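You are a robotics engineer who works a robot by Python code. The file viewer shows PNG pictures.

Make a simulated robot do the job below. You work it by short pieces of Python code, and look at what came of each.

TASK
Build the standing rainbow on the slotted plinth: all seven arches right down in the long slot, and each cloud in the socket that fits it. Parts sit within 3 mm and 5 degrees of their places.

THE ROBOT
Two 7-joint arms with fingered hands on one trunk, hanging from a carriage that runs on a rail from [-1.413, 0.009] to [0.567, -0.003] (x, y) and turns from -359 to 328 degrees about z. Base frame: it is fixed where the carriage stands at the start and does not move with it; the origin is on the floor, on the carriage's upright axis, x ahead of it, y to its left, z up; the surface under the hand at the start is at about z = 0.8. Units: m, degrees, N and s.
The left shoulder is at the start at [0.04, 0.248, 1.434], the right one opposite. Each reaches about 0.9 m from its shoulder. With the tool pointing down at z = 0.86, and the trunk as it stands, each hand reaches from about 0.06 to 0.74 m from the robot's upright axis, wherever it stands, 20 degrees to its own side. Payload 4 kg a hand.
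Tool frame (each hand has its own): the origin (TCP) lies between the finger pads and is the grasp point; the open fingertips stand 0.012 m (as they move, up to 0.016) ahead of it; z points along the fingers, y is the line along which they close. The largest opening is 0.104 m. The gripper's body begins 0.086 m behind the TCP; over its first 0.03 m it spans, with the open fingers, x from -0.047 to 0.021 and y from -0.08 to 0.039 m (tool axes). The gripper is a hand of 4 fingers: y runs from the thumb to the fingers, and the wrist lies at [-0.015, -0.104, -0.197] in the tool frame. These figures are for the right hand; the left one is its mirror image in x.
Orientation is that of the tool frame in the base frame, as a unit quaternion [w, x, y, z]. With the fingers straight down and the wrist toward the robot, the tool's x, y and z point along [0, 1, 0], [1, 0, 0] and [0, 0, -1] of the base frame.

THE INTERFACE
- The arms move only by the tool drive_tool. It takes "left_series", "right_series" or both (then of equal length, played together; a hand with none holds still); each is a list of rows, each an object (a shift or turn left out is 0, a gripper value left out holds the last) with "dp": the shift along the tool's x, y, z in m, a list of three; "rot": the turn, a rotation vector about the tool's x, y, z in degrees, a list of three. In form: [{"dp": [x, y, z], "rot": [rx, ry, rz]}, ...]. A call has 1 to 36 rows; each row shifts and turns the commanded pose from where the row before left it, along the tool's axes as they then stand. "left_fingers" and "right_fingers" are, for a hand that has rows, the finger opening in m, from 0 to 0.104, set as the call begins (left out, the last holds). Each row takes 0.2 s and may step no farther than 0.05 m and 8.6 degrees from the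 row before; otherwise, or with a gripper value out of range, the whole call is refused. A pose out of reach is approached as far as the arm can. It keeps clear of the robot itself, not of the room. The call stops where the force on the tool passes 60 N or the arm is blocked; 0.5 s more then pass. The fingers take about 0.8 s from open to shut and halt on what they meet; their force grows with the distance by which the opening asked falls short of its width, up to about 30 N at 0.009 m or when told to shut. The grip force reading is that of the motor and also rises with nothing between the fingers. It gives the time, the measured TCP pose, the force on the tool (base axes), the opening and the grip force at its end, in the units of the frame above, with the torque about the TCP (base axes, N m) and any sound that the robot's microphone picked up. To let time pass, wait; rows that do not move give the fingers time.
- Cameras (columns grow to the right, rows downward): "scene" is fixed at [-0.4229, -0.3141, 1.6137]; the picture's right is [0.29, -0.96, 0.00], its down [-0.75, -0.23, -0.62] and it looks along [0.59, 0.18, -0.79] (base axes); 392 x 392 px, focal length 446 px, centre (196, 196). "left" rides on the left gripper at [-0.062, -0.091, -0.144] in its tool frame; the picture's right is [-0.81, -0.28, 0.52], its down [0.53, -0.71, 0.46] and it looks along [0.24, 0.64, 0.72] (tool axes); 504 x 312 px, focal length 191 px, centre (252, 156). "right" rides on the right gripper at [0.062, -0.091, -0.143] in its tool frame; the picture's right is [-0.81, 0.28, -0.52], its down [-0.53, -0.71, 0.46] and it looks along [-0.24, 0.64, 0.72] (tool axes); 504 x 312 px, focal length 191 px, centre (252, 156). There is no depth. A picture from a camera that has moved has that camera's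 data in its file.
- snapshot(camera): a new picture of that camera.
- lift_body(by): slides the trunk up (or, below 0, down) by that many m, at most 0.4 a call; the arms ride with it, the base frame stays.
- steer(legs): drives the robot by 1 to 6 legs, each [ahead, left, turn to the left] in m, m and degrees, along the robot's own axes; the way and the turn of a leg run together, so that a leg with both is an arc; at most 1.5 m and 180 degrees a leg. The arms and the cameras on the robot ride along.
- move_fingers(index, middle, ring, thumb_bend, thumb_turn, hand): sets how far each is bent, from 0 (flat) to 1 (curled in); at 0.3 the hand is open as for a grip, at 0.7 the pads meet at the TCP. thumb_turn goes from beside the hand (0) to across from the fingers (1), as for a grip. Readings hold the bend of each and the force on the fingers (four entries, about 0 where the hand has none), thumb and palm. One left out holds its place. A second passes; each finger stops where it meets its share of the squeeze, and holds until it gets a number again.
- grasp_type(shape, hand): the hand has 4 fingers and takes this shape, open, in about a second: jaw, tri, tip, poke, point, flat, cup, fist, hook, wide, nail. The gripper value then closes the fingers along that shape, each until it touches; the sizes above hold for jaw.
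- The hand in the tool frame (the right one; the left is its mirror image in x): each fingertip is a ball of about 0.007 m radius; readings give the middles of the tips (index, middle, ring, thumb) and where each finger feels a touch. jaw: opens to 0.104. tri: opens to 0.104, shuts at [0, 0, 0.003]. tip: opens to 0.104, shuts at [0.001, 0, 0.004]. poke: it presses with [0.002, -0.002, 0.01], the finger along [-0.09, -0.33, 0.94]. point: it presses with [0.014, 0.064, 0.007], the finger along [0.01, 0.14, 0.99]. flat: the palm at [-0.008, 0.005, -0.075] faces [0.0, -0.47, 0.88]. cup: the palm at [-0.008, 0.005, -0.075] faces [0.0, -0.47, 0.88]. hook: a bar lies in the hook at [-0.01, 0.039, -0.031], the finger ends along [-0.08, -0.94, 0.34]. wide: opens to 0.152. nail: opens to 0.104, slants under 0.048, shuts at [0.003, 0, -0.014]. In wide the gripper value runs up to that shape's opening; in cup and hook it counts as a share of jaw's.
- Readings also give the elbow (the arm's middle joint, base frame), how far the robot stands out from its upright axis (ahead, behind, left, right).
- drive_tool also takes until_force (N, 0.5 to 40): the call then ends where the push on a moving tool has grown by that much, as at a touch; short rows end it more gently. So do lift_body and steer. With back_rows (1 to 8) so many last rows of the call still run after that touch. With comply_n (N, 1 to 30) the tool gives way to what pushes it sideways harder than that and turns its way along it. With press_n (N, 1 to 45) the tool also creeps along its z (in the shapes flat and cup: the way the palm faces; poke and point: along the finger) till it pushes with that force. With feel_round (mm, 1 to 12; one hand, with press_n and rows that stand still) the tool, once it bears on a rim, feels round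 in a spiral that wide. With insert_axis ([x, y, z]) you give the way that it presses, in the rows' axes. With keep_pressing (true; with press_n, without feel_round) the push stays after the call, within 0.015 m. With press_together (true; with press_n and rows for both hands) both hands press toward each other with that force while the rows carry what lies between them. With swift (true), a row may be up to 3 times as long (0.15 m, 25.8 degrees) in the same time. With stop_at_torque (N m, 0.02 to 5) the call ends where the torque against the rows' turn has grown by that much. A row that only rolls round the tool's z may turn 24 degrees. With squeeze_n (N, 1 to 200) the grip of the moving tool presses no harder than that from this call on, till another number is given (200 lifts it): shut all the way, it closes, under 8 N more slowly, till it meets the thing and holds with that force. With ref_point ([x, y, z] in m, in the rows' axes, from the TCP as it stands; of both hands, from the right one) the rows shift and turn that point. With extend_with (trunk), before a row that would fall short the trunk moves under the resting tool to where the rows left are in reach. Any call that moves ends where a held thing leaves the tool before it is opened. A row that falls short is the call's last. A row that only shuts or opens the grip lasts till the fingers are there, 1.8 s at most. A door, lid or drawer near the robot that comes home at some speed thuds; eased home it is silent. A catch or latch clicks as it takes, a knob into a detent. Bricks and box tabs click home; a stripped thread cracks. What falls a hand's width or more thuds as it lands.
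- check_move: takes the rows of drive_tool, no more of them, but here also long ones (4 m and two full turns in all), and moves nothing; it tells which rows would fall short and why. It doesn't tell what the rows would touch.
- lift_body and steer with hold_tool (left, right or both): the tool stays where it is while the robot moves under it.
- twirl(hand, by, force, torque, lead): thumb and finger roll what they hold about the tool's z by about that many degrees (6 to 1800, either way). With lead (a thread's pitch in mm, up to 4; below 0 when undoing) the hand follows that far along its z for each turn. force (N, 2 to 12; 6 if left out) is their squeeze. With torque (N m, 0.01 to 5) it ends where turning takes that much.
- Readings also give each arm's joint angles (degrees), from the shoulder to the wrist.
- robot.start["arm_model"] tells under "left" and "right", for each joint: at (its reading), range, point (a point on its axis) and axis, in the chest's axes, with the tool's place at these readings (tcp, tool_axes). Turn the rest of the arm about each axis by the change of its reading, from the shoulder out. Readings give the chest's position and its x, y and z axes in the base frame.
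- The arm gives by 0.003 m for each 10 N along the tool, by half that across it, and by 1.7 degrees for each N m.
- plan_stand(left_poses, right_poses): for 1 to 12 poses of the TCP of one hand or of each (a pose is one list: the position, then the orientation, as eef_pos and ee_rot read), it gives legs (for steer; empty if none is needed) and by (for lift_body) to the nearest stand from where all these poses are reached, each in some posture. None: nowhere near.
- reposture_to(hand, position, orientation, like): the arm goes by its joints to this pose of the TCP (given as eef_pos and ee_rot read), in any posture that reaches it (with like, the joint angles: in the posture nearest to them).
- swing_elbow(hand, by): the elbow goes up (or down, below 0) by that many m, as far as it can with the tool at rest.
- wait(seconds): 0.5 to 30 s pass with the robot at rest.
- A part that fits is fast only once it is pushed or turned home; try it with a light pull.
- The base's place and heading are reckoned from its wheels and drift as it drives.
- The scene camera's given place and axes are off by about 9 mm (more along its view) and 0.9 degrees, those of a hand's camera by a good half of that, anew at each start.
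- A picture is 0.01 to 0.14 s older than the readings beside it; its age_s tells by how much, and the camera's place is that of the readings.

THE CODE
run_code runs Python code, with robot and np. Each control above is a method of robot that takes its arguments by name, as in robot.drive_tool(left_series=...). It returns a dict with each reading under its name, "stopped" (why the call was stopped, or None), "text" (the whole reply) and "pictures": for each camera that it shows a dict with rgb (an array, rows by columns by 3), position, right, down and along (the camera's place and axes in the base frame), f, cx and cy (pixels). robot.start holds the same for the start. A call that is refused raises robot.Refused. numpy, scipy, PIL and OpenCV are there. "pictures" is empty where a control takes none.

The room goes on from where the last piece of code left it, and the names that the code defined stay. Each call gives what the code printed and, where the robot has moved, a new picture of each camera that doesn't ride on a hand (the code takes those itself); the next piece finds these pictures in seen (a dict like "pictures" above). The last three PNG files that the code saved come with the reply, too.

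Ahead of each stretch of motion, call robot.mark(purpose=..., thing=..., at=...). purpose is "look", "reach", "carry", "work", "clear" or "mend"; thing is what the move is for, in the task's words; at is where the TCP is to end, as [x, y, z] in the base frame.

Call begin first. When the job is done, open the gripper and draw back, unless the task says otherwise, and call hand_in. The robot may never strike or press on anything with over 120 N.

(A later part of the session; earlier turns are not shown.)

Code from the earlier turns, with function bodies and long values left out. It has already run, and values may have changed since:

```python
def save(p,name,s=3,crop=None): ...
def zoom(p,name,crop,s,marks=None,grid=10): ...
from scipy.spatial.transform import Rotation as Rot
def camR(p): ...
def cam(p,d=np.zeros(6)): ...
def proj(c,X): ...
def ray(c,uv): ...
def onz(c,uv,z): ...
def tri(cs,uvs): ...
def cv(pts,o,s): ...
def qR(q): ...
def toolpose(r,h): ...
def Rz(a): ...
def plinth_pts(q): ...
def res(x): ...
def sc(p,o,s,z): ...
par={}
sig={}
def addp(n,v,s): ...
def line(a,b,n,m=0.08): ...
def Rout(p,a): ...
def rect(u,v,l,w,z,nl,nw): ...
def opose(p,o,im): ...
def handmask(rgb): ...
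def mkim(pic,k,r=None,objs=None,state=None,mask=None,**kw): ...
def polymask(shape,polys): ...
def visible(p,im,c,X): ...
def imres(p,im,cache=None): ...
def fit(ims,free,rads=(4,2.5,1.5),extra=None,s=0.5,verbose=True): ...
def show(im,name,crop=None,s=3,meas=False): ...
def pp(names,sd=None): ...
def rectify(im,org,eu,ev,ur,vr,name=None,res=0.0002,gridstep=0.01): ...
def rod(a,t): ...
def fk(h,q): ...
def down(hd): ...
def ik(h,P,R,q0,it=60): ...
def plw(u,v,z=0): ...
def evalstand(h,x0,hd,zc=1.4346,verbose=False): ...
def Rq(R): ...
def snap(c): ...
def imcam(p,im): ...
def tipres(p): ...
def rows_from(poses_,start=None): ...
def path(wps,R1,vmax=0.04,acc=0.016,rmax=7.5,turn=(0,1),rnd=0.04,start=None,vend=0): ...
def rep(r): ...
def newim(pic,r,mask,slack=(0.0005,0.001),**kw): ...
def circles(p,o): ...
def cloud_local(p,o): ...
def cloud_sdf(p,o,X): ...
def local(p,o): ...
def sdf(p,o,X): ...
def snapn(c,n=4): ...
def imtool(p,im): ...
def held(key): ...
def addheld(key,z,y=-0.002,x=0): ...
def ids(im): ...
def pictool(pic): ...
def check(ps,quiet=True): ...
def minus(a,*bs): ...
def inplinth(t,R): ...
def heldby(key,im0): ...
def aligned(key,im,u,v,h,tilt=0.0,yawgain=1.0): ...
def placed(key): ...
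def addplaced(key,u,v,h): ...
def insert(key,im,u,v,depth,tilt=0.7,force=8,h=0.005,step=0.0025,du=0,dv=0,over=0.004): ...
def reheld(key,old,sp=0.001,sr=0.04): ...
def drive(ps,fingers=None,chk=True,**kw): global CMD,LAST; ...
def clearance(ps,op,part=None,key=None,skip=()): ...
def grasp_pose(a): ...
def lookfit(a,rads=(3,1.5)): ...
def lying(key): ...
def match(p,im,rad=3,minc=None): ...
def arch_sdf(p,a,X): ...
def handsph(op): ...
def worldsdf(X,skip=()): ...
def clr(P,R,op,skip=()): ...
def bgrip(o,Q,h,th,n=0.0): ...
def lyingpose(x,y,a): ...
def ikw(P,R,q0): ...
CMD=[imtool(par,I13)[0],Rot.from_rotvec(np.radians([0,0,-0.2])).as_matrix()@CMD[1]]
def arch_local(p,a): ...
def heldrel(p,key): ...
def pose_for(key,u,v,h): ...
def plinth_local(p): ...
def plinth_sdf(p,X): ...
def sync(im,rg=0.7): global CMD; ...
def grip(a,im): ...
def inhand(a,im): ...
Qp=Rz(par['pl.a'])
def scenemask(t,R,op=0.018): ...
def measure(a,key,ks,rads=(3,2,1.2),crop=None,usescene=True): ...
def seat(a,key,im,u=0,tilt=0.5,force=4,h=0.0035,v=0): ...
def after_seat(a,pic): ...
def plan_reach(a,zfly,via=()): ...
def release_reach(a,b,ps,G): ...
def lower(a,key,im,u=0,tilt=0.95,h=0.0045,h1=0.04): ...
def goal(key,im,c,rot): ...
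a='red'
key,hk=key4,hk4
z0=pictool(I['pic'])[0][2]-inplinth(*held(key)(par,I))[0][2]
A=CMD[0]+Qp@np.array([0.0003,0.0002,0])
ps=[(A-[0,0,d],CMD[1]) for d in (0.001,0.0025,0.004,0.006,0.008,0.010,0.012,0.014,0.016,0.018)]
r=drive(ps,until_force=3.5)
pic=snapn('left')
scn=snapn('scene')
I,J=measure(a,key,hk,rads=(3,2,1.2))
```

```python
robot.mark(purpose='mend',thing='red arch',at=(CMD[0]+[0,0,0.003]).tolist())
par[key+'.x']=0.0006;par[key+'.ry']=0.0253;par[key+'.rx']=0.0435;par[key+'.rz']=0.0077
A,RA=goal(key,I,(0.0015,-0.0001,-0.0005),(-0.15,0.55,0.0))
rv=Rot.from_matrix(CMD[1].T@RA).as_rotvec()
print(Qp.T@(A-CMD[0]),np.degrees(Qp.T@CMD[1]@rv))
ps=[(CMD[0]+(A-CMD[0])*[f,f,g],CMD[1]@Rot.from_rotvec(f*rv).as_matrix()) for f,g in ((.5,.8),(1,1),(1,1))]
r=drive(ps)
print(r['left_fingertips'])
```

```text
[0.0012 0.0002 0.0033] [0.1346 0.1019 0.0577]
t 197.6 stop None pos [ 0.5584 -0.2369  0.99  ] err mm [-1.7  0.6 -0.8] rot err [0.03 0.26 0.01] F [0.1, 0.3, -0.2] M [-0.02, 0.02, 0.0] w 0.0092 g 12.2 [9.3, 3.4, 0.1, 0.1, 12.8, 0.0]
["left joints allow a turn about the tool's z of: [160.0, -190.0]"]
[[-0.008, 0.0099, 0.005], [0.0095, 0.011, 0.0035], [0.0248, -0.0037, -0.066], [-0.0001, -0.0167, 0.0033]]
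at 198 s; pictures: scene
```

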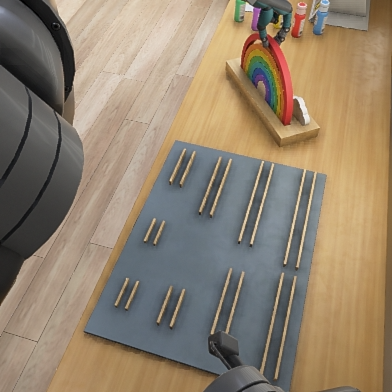

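```python
I,J=measure(a,key,hk,rads=(3,2,1.2))
zoom(I['pic'],'c.png',(360,170,410,220),22)
```

```text
fit [(633, 0.47), (646, 0.44)]
hred4.x=0.0008(0.6)  hred4.y=-0.0017(0.2)  hred4.z=0.1583(0.2)  hred4.rx=0.0382(1.8)  hred4.ry=0.0186(4.9)  hred4.rz=0.0148(0.9)  i74.0=-0.0020(0.5)  i74.1=0.0003(0.3)  i74.2=-0.0009(0.3)  i74.3=0.0021(1.0)  i74.4=0.0003(1.5)  i74.5=-0.0040(1.0)  porange.u=-0.0004(0.3)  porange.v=-0.0006(0.3)  porange.h=-0.0128(0.3)  porange.rx=-0.0047(3.0)  porange.ry=-0.0001(9.5)  porange.rz=-0.0002(1.5)
centre [-0.0006  0.0005 -0.0017] rot [-0.4093  1.1938 -0.497 ] feet [array([-126.2,    1.6,    0.9]), array([125.1,  -0.6,  -4.3])]
tool-cmd [ 0.      0.0012 -0.    ] [-0.1529  0.218   0.0327]
at 198 s; pictures: a.png, b.png, c.png
```

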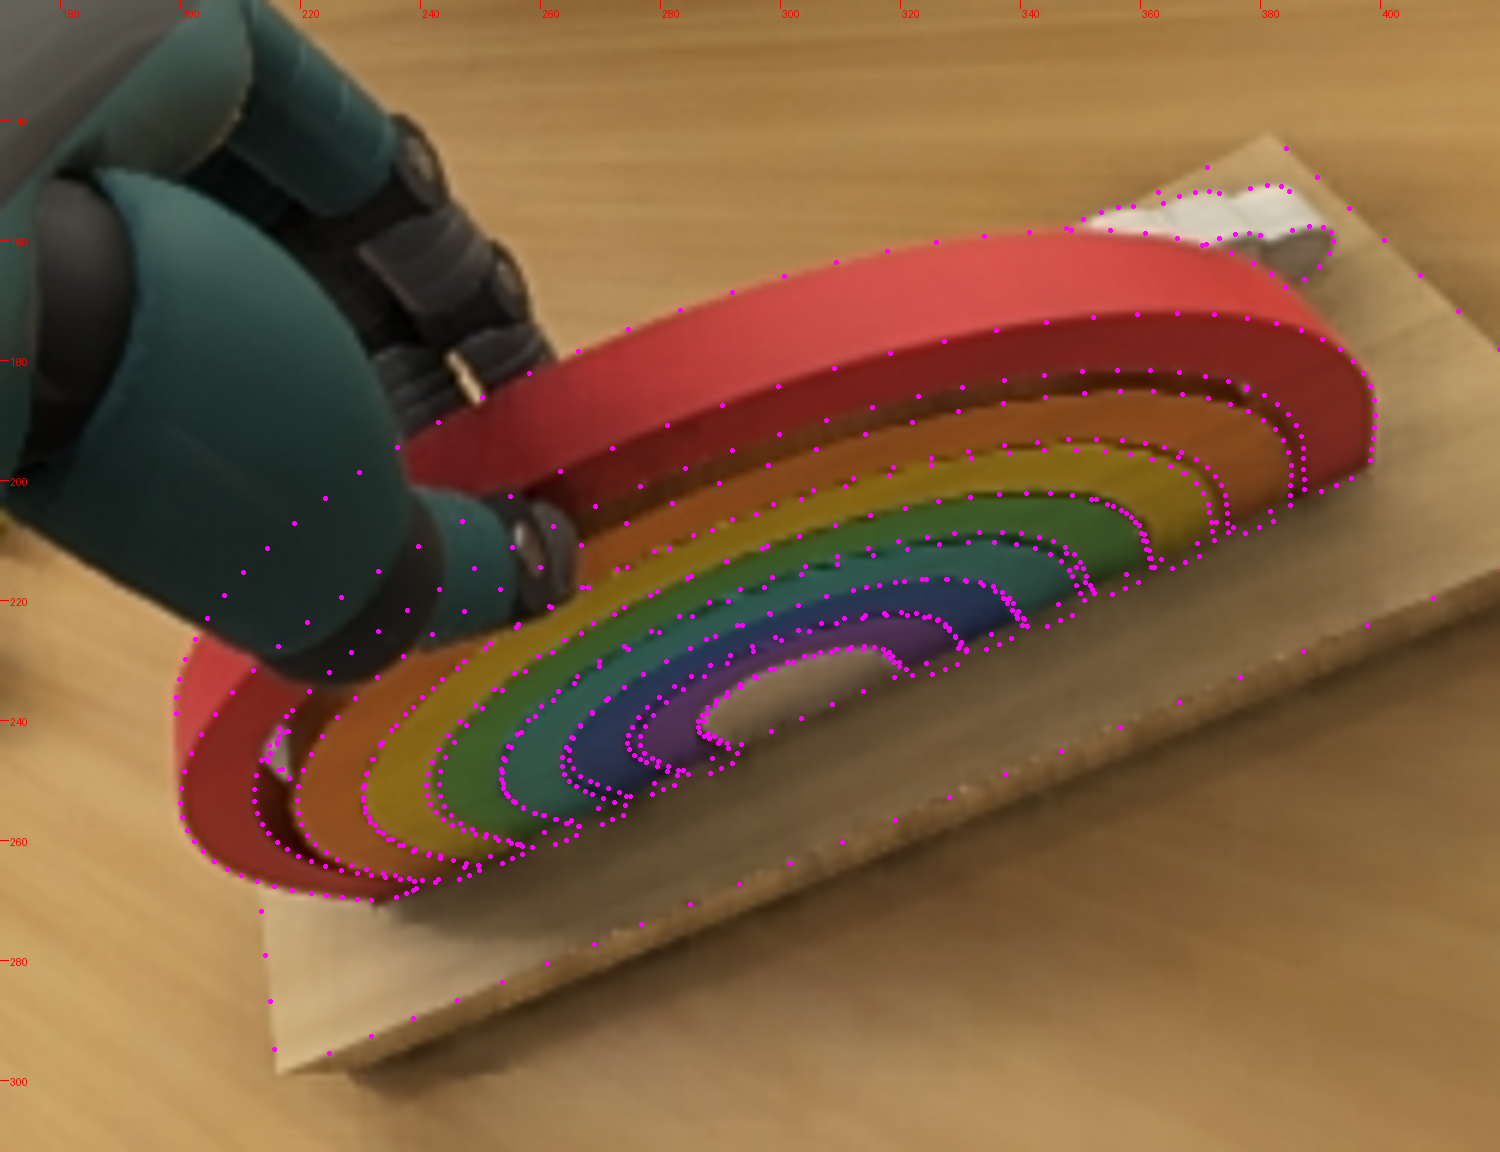

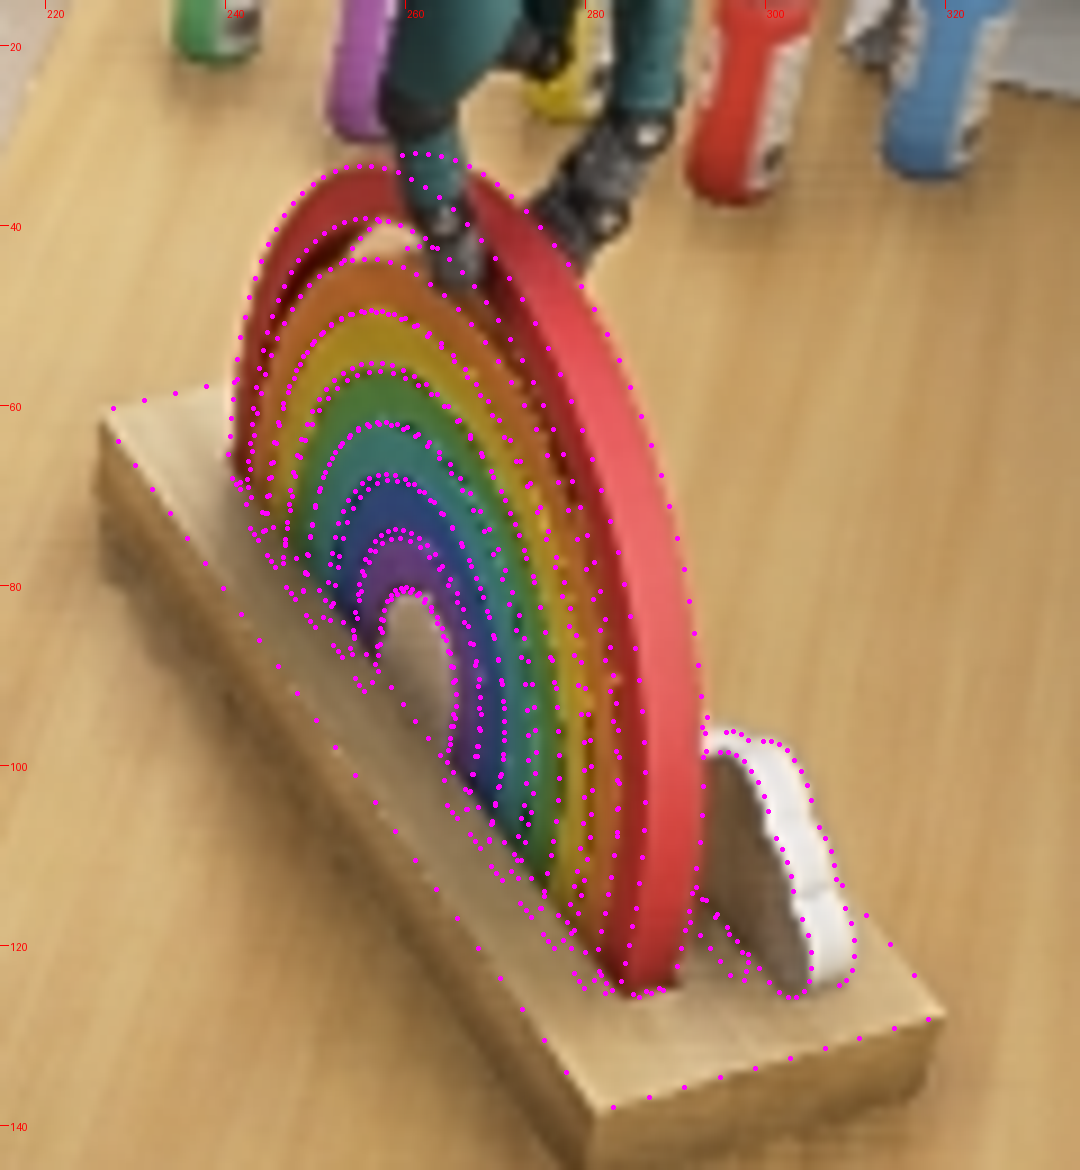

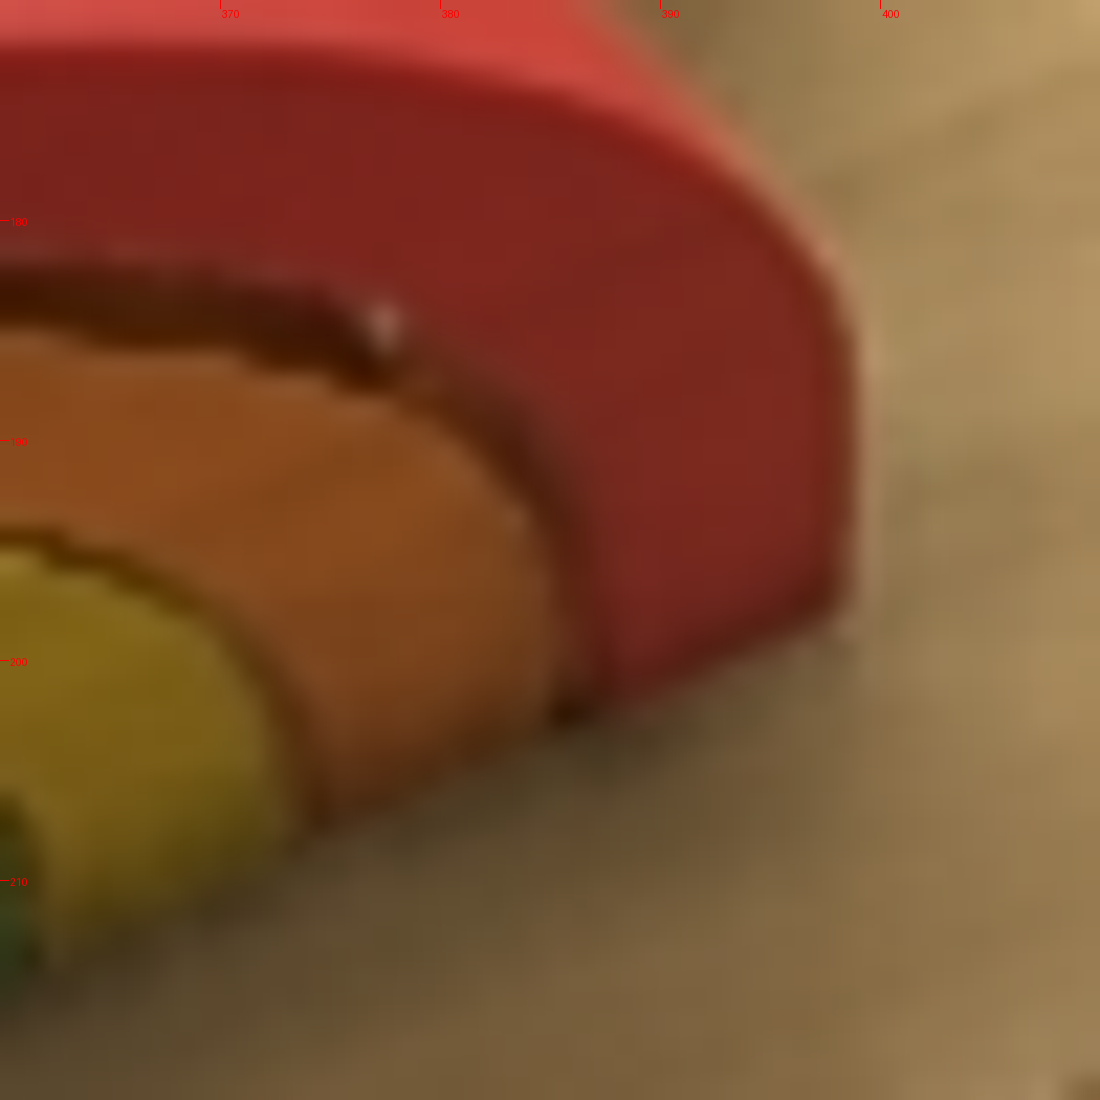

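```python
A=CMD[0]+Qp@np.array([0.0006,-0.0003,0.0]);RA=Qp@Rot.from_rotvec(np.radians([0,-0.15,0.5])).as_matrix()@Qp.T@CMD[1]
r=drive([(A,RA)]*2)
print(r['left_fingertips'])
```

```text
t 198.1 stop None pos [ 0.5586 -0.2371  0.9899] err mm [-2.2  0.3 -0.9] rot err [-0.1   0.14 -0.13] F [0.1, 0.3, -1.9] M [-0.01, -0.04, -0.01] w 0.0092 g 11.9 [9.4, 3.4, 0.0, 0.0, 12.8, 0.1]
["left joints allow a turn about the tool's z of: [160.0, -190.0]"]
[[-0.008, 0.0099, 0.005], [0.0095, 0.011, 0.0035], [0.0248, -0.0037, -0.066], [-0.0001, -0.0167, 0.0033]]
at 198 s; pictures: scene
```

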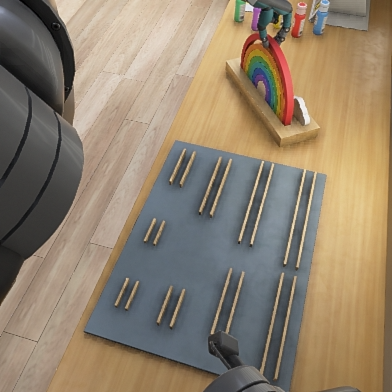

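```python
I,J=measure(a,key,hk,rads=(3,2,1.2))
zoom(I['pic'],'c.png',(360,170,410,220),22)
```

```text
fit [(633, 0.48), (640, 0.45)]
hred4.x=0.0008(0.7)  hred4.y=-0.0018(0.2)  hred4.z=0.1582(0.2)  hred4.rx=0.0356(1.9)  hred4.ry=0.0190(5.3)  hred4.rz=0.0147(0.9)  i75.0=-0.0016(0.5)  i75.1=-0.0008(0.3)  i75.2=0.0010(0.3)  i75.3=0.0005(1.0)  i75.4=0.0016(1.4)  i75.5=-0.0054(1.0)  porange.u=-0.0005(0.3)  porange.v=-0.0007(0.3)  porange.h=-0.0126(0.3)  porange.rx=-0.0063(3.0)  porange.ry=-0.0005(9.6)  porange.rz=0.0002(1.4)
centre [-0.0007 -0.     -0.0022] rot [-0.5224  1.1381  0.013 ] feet [array([-126.3,   -0. ,    0.3]), array([125. ,   0. ,  -4.7])]
tool-cmd [-0.0006  0.0008 -0.0006] [-0.1978  0.3347  0.0296]
at 198 s; pictures: a.png, b.png, c.png
```

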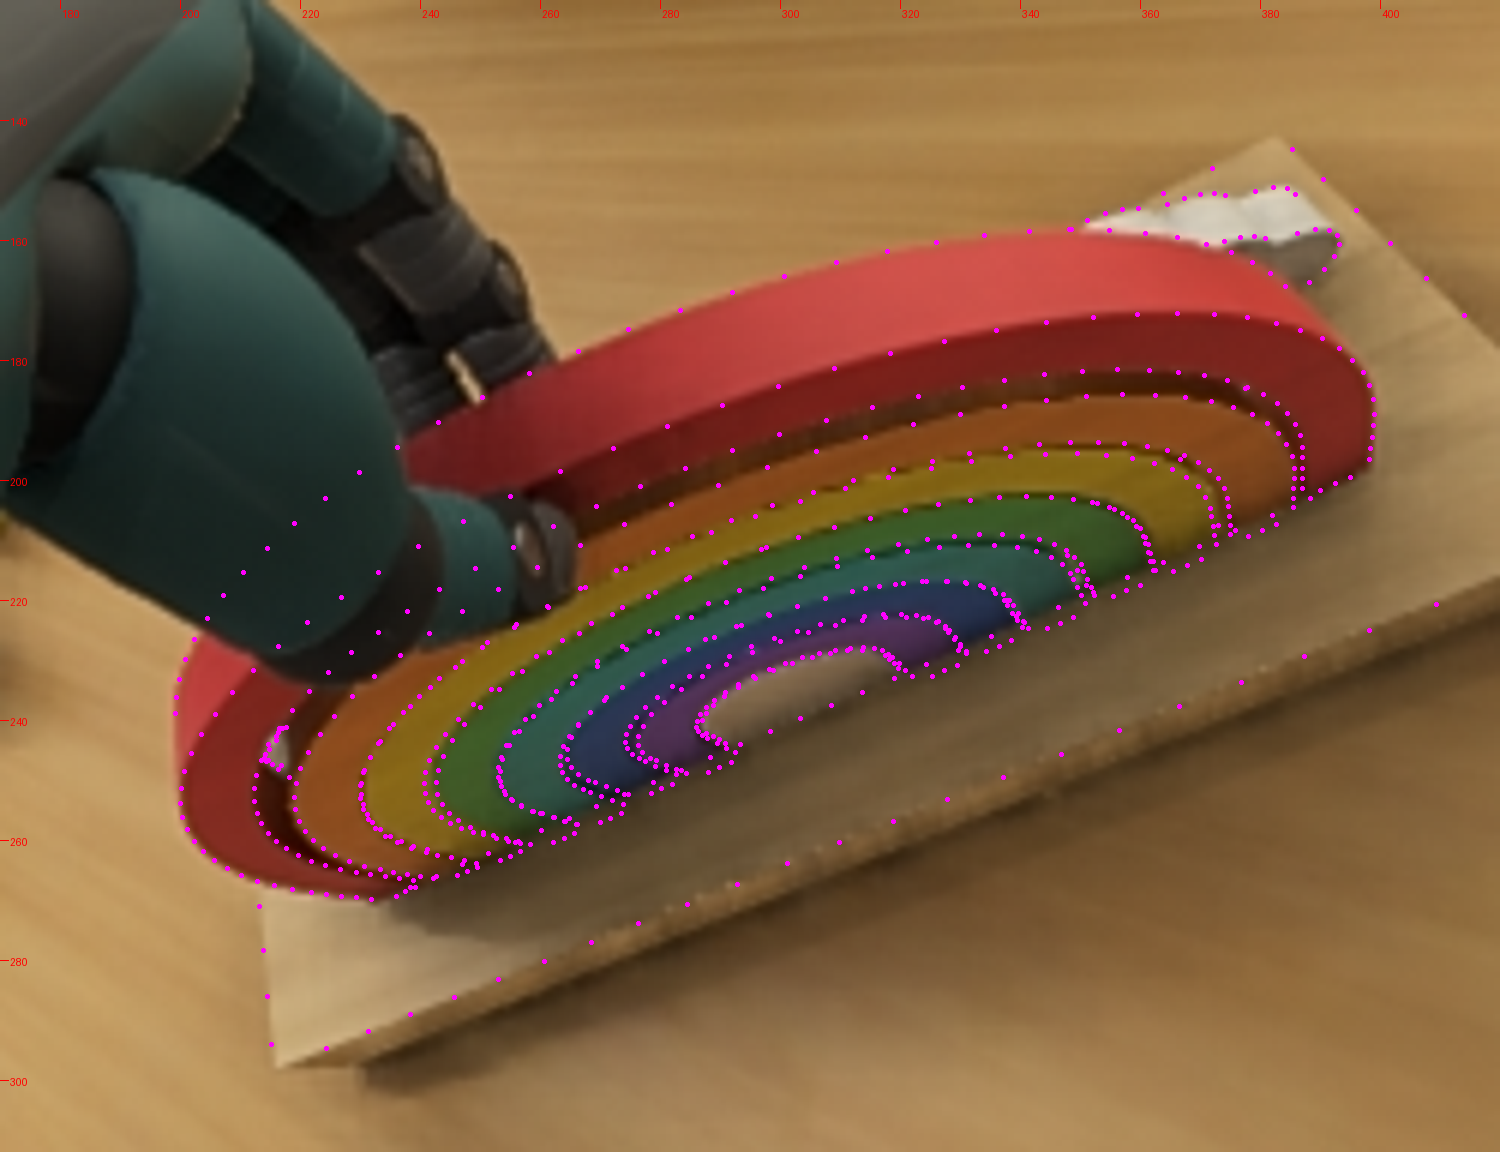

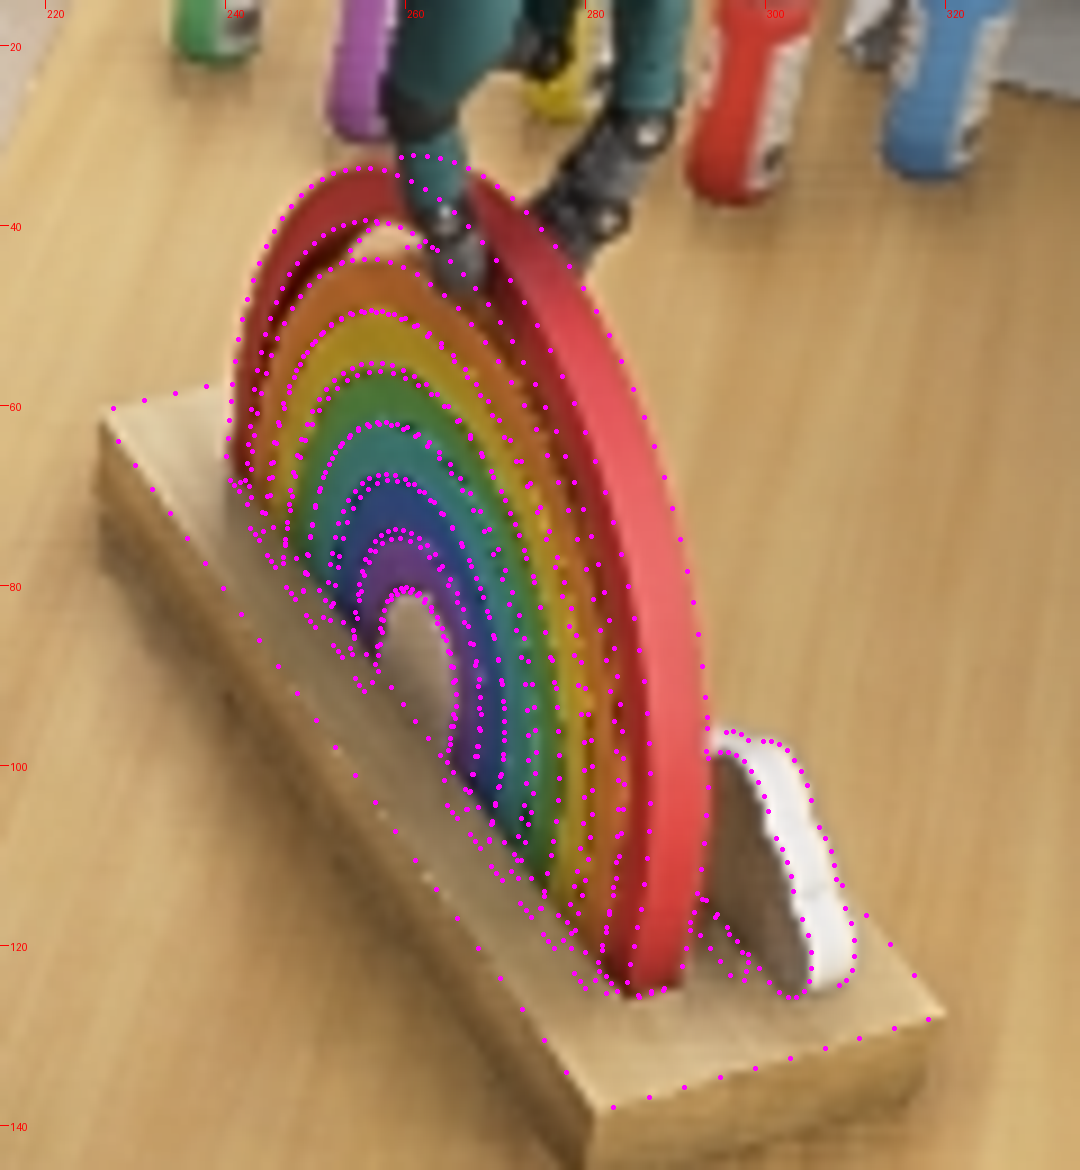

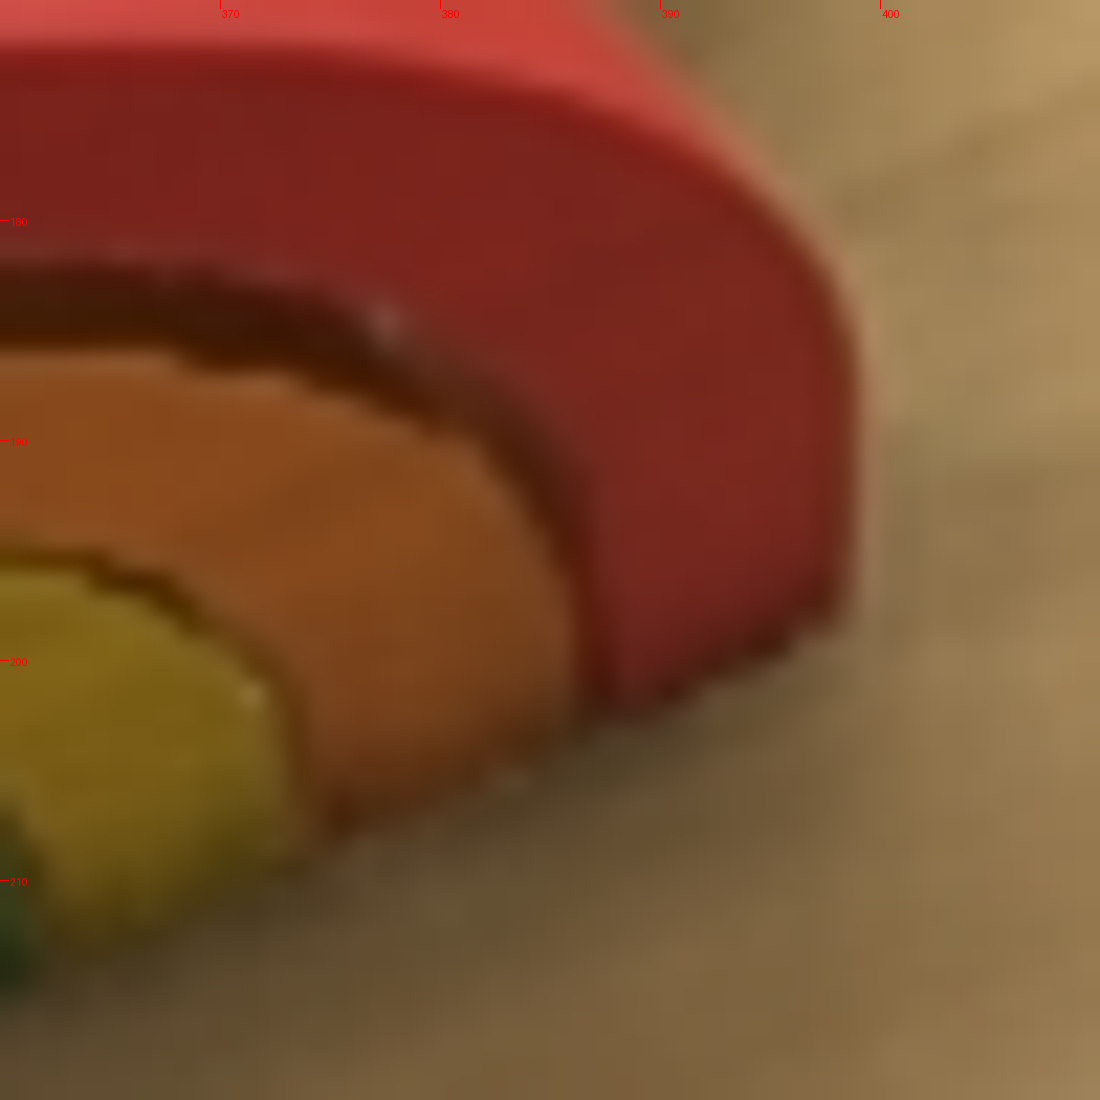

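```python
A=CMD[0]+Qp@np.array([0.0013,0.0,0.0007])
r=drive([(A,CMD[1])]*2)
print(r['left_fingertips'])
```

```text
t 198.7 stop None pos [ 0.561  -0.236   0.9903] err mm [-0.8  0.6 -1.2] rot err [-0.07  0.4   0.01] F [0.0, -1.1, -0.9] M [0.01, 0.04, -0.01] w 0.0092 g 12.3 [9.4, 3.3, 0.0, 0.1, 12.7, 0.1]
["left joints allow a turn about the tool's z of: [160.0, -190.0]"]
[[-0.008, 0.0099, 0.005], [0.0095, 0.011, 0.0035], [0.0248, -0.0037, -0.066], [-0.0001, -0.0167, 0.0033]]
at 199 s; pictures: scene
```

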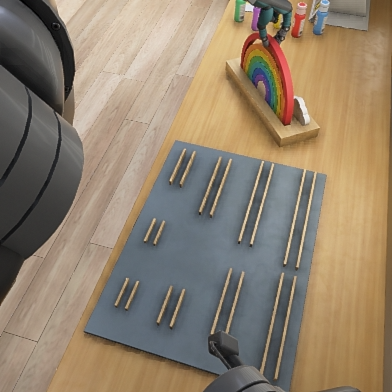

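```python
I,J=measure(a,key,hk,rads=(3,2,1.2))
zoom(I['pic'],'c.png',(360,170,410,220),22)
```

```text
fit [(644, 0.47), (652, 0.45)]
hred4.x=0.0007(0.7)  hred4.y=-0.0017(0.2)  hred4.z=0.1582(0.2)  hred4.rx=0.0368(1.8)  hred4.ry=0.0132(5.2)  hred4.rz=0.0157(0.9)  i76.0=-0.0020(0.5)  i76.1=0.0017(0.3)  i76.2=0.0000(0.3)  i76.3=0.0009(1.0)  i76.4=0.0016(1.4)  i76.5=-0.0018(1.0)  porange.u=-0.0004(0.3)  porange.v=-0.0006(0.3)  porange.h=-0.0126(0.3)  porange.rx=-0.0046(2.8)  porange.ry=-0.0003(9.5)  porange.rz=-0.0002(1.4)
centre [ 0.0003 -0.0004 -0.0012] rot [-0.4232  1.5064 -0.0285] feet [array([-125.3,   -0.3,    2.1]), array([126. ,  -0.5,  -4.5])]
tool-cmd [ 0.0004  0.0007 -0.0004] [-0.1926  0.3905  0.055 ]
at 199 s; pictures: a.png, b.png, c.png
```

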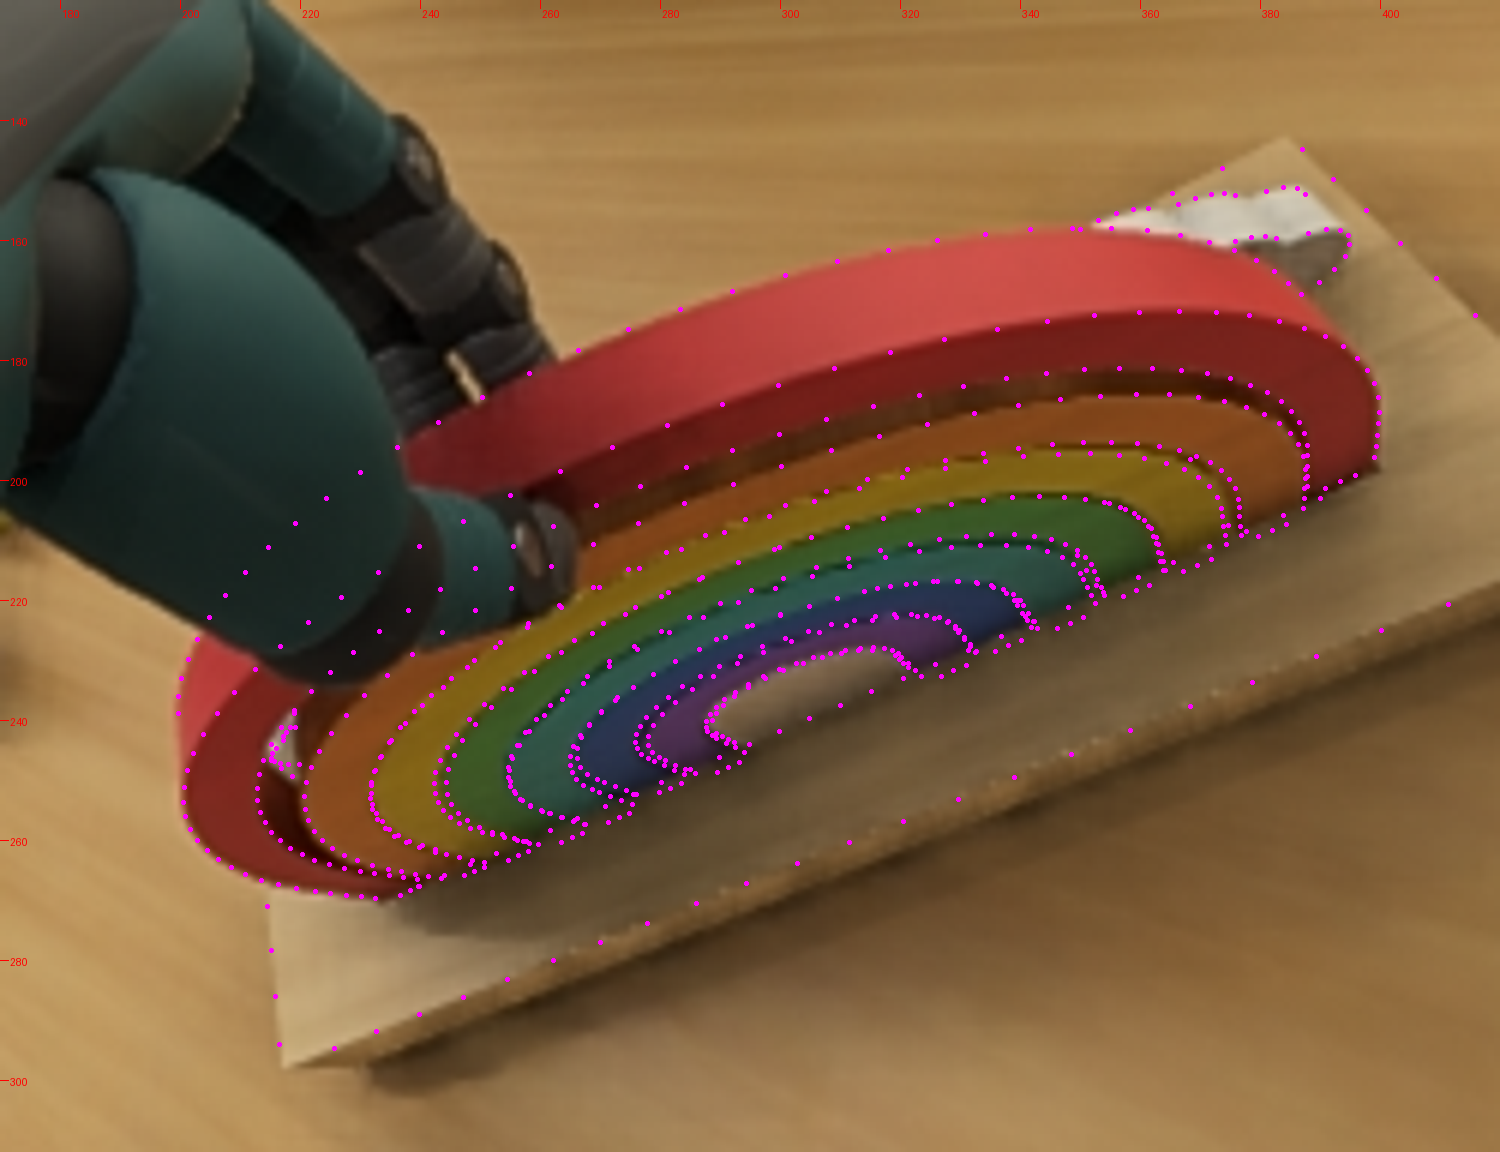

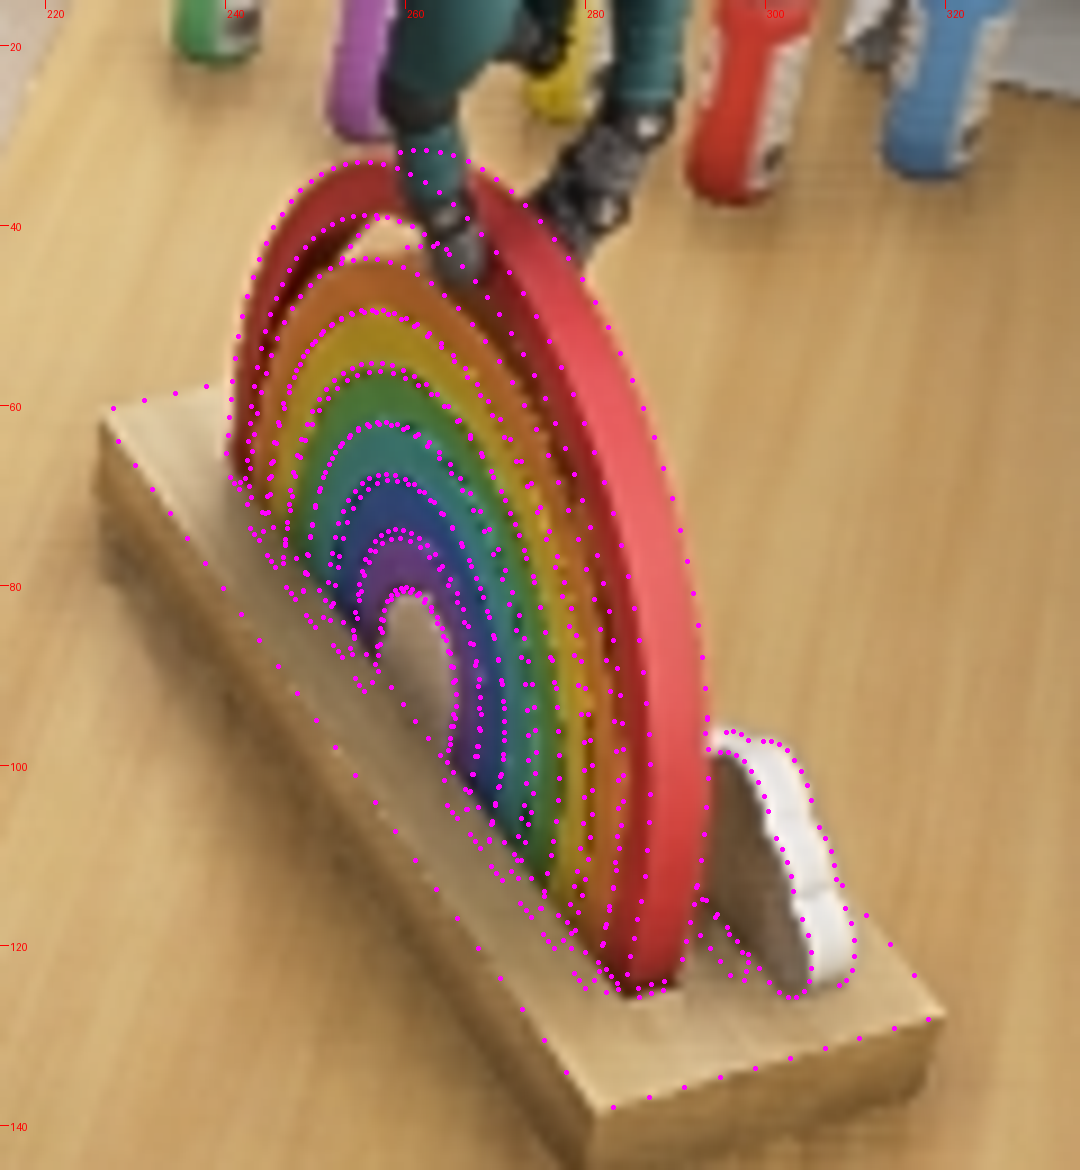

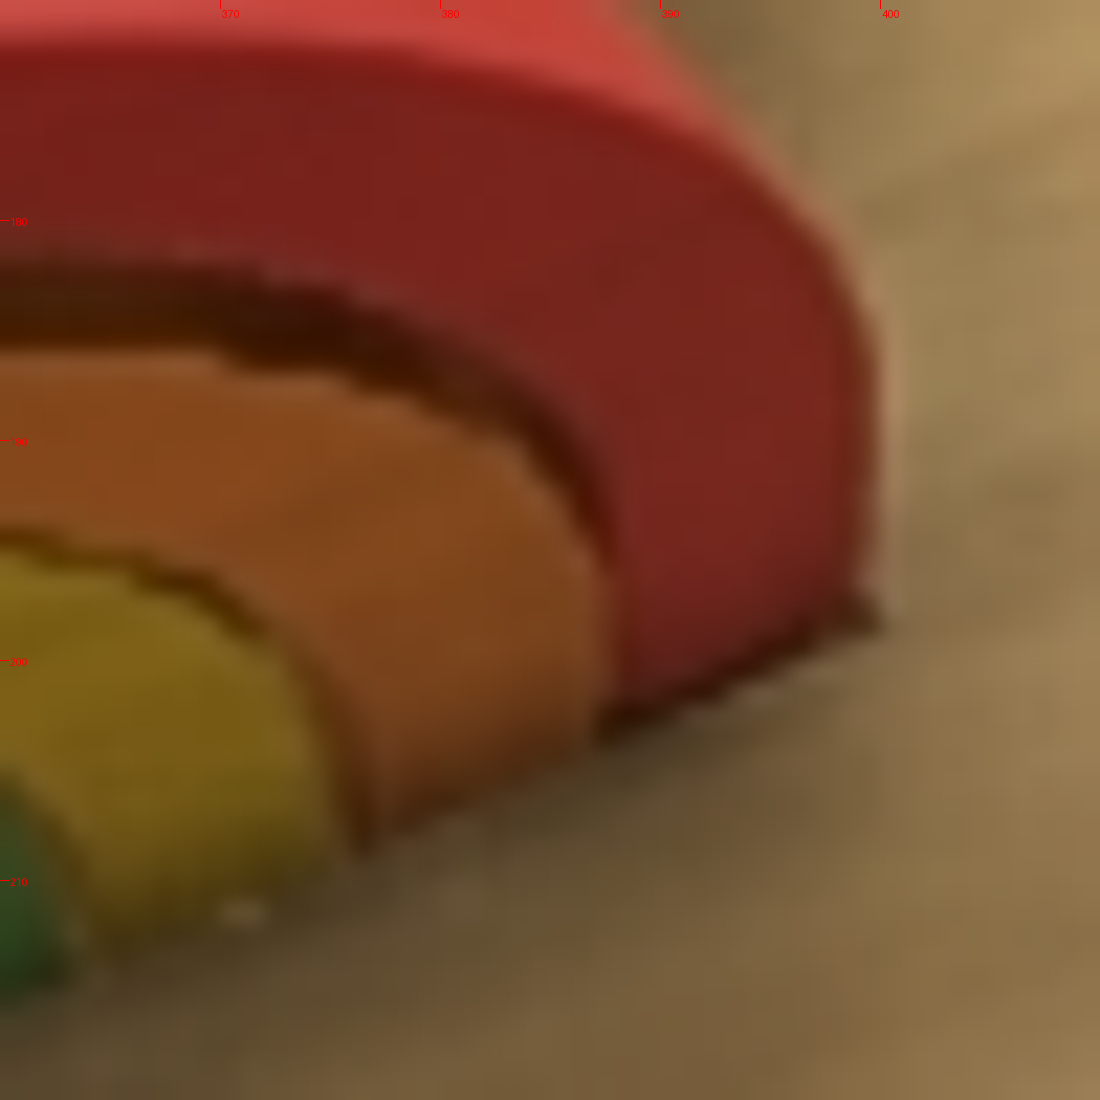

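```python
robot.mark(purpose='carry',thing='red arch',at=(CMD[0]-[0,0,0.012]).tolist())
zA=pictool(snap('left')[0])[0][2]
r=robot.lift_body(by=-0.005,until_force=3);LAST=r
zB=pictool(snap('left')[0])[0][2]
print(r['stopped'],zB-zA,r['left_force'],r['left_fingertips'],r['chest position'] if 'chest position' in r else '')
CMD[0]=CMD[0]+[0,0,zB-zA]
```

```text
None -0.0061036761219599445 [-0.6, -0.3, -0.3] [[-0.008, 0.0099, 0.005], [0.0095, 0.011, 0.0035], [0.0248, -0.0037, -0.066], [-0.0001, -0.0167, 0.0033]] [-0.0998, 0.0008, 1.4347]
at 200 s; pictures: scene
```

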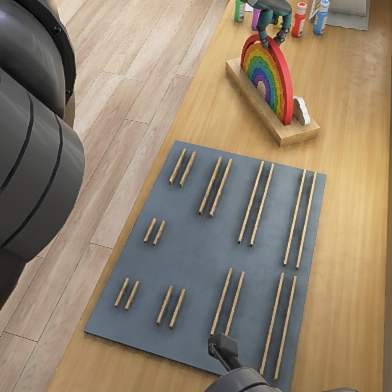

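```python
I,J=measure(a,key,hk,rads=(3,2,1.2))
zoom(I['pic'],'c.png',(360,170,410,220),22)
```

```text
fit [(621, 0.45), (641, 0.46)]
hred4.x=0.0007(0.7)  hred4.y=-0.0019(0.2)  hred4.z=0.1582(0.2)  hred4.rx=0.0352(1.9)  hred4.ry=0.0115(5.2)  hred4.rz=0.0150(0.9)  i77.0=-0.0019(0.5)  i77.1=-0.0006(0.3)  i77.2=-0.0008(0.3)  i77.3=-0.0004(1.0)  i77.4=0.0015(1.5)  i77.5=-0.0039(1.0)  porange.u=-0.0003(0.3)  porange.v=-0.0008(0.3)  porange.h=-0.0121(0.3)  porange.rx=-0.0081(2.8)  porange.ry=0.0021(9.4)  porange.rz=-0.0002(1.4)
centre [ 0.     -0.0006 -0.0057] rot [-0.571   1.6156  0.0059] feet [array([-125.6,   -0.6,   -2.2]), array([125.7,  -0.6,  -9.3])]
tool-cmd [0.0003 0.0008 0.0012] [-0.2439  0.3664  0.0489]
at 200 s; pictures: a.png, b.png, c.png
```

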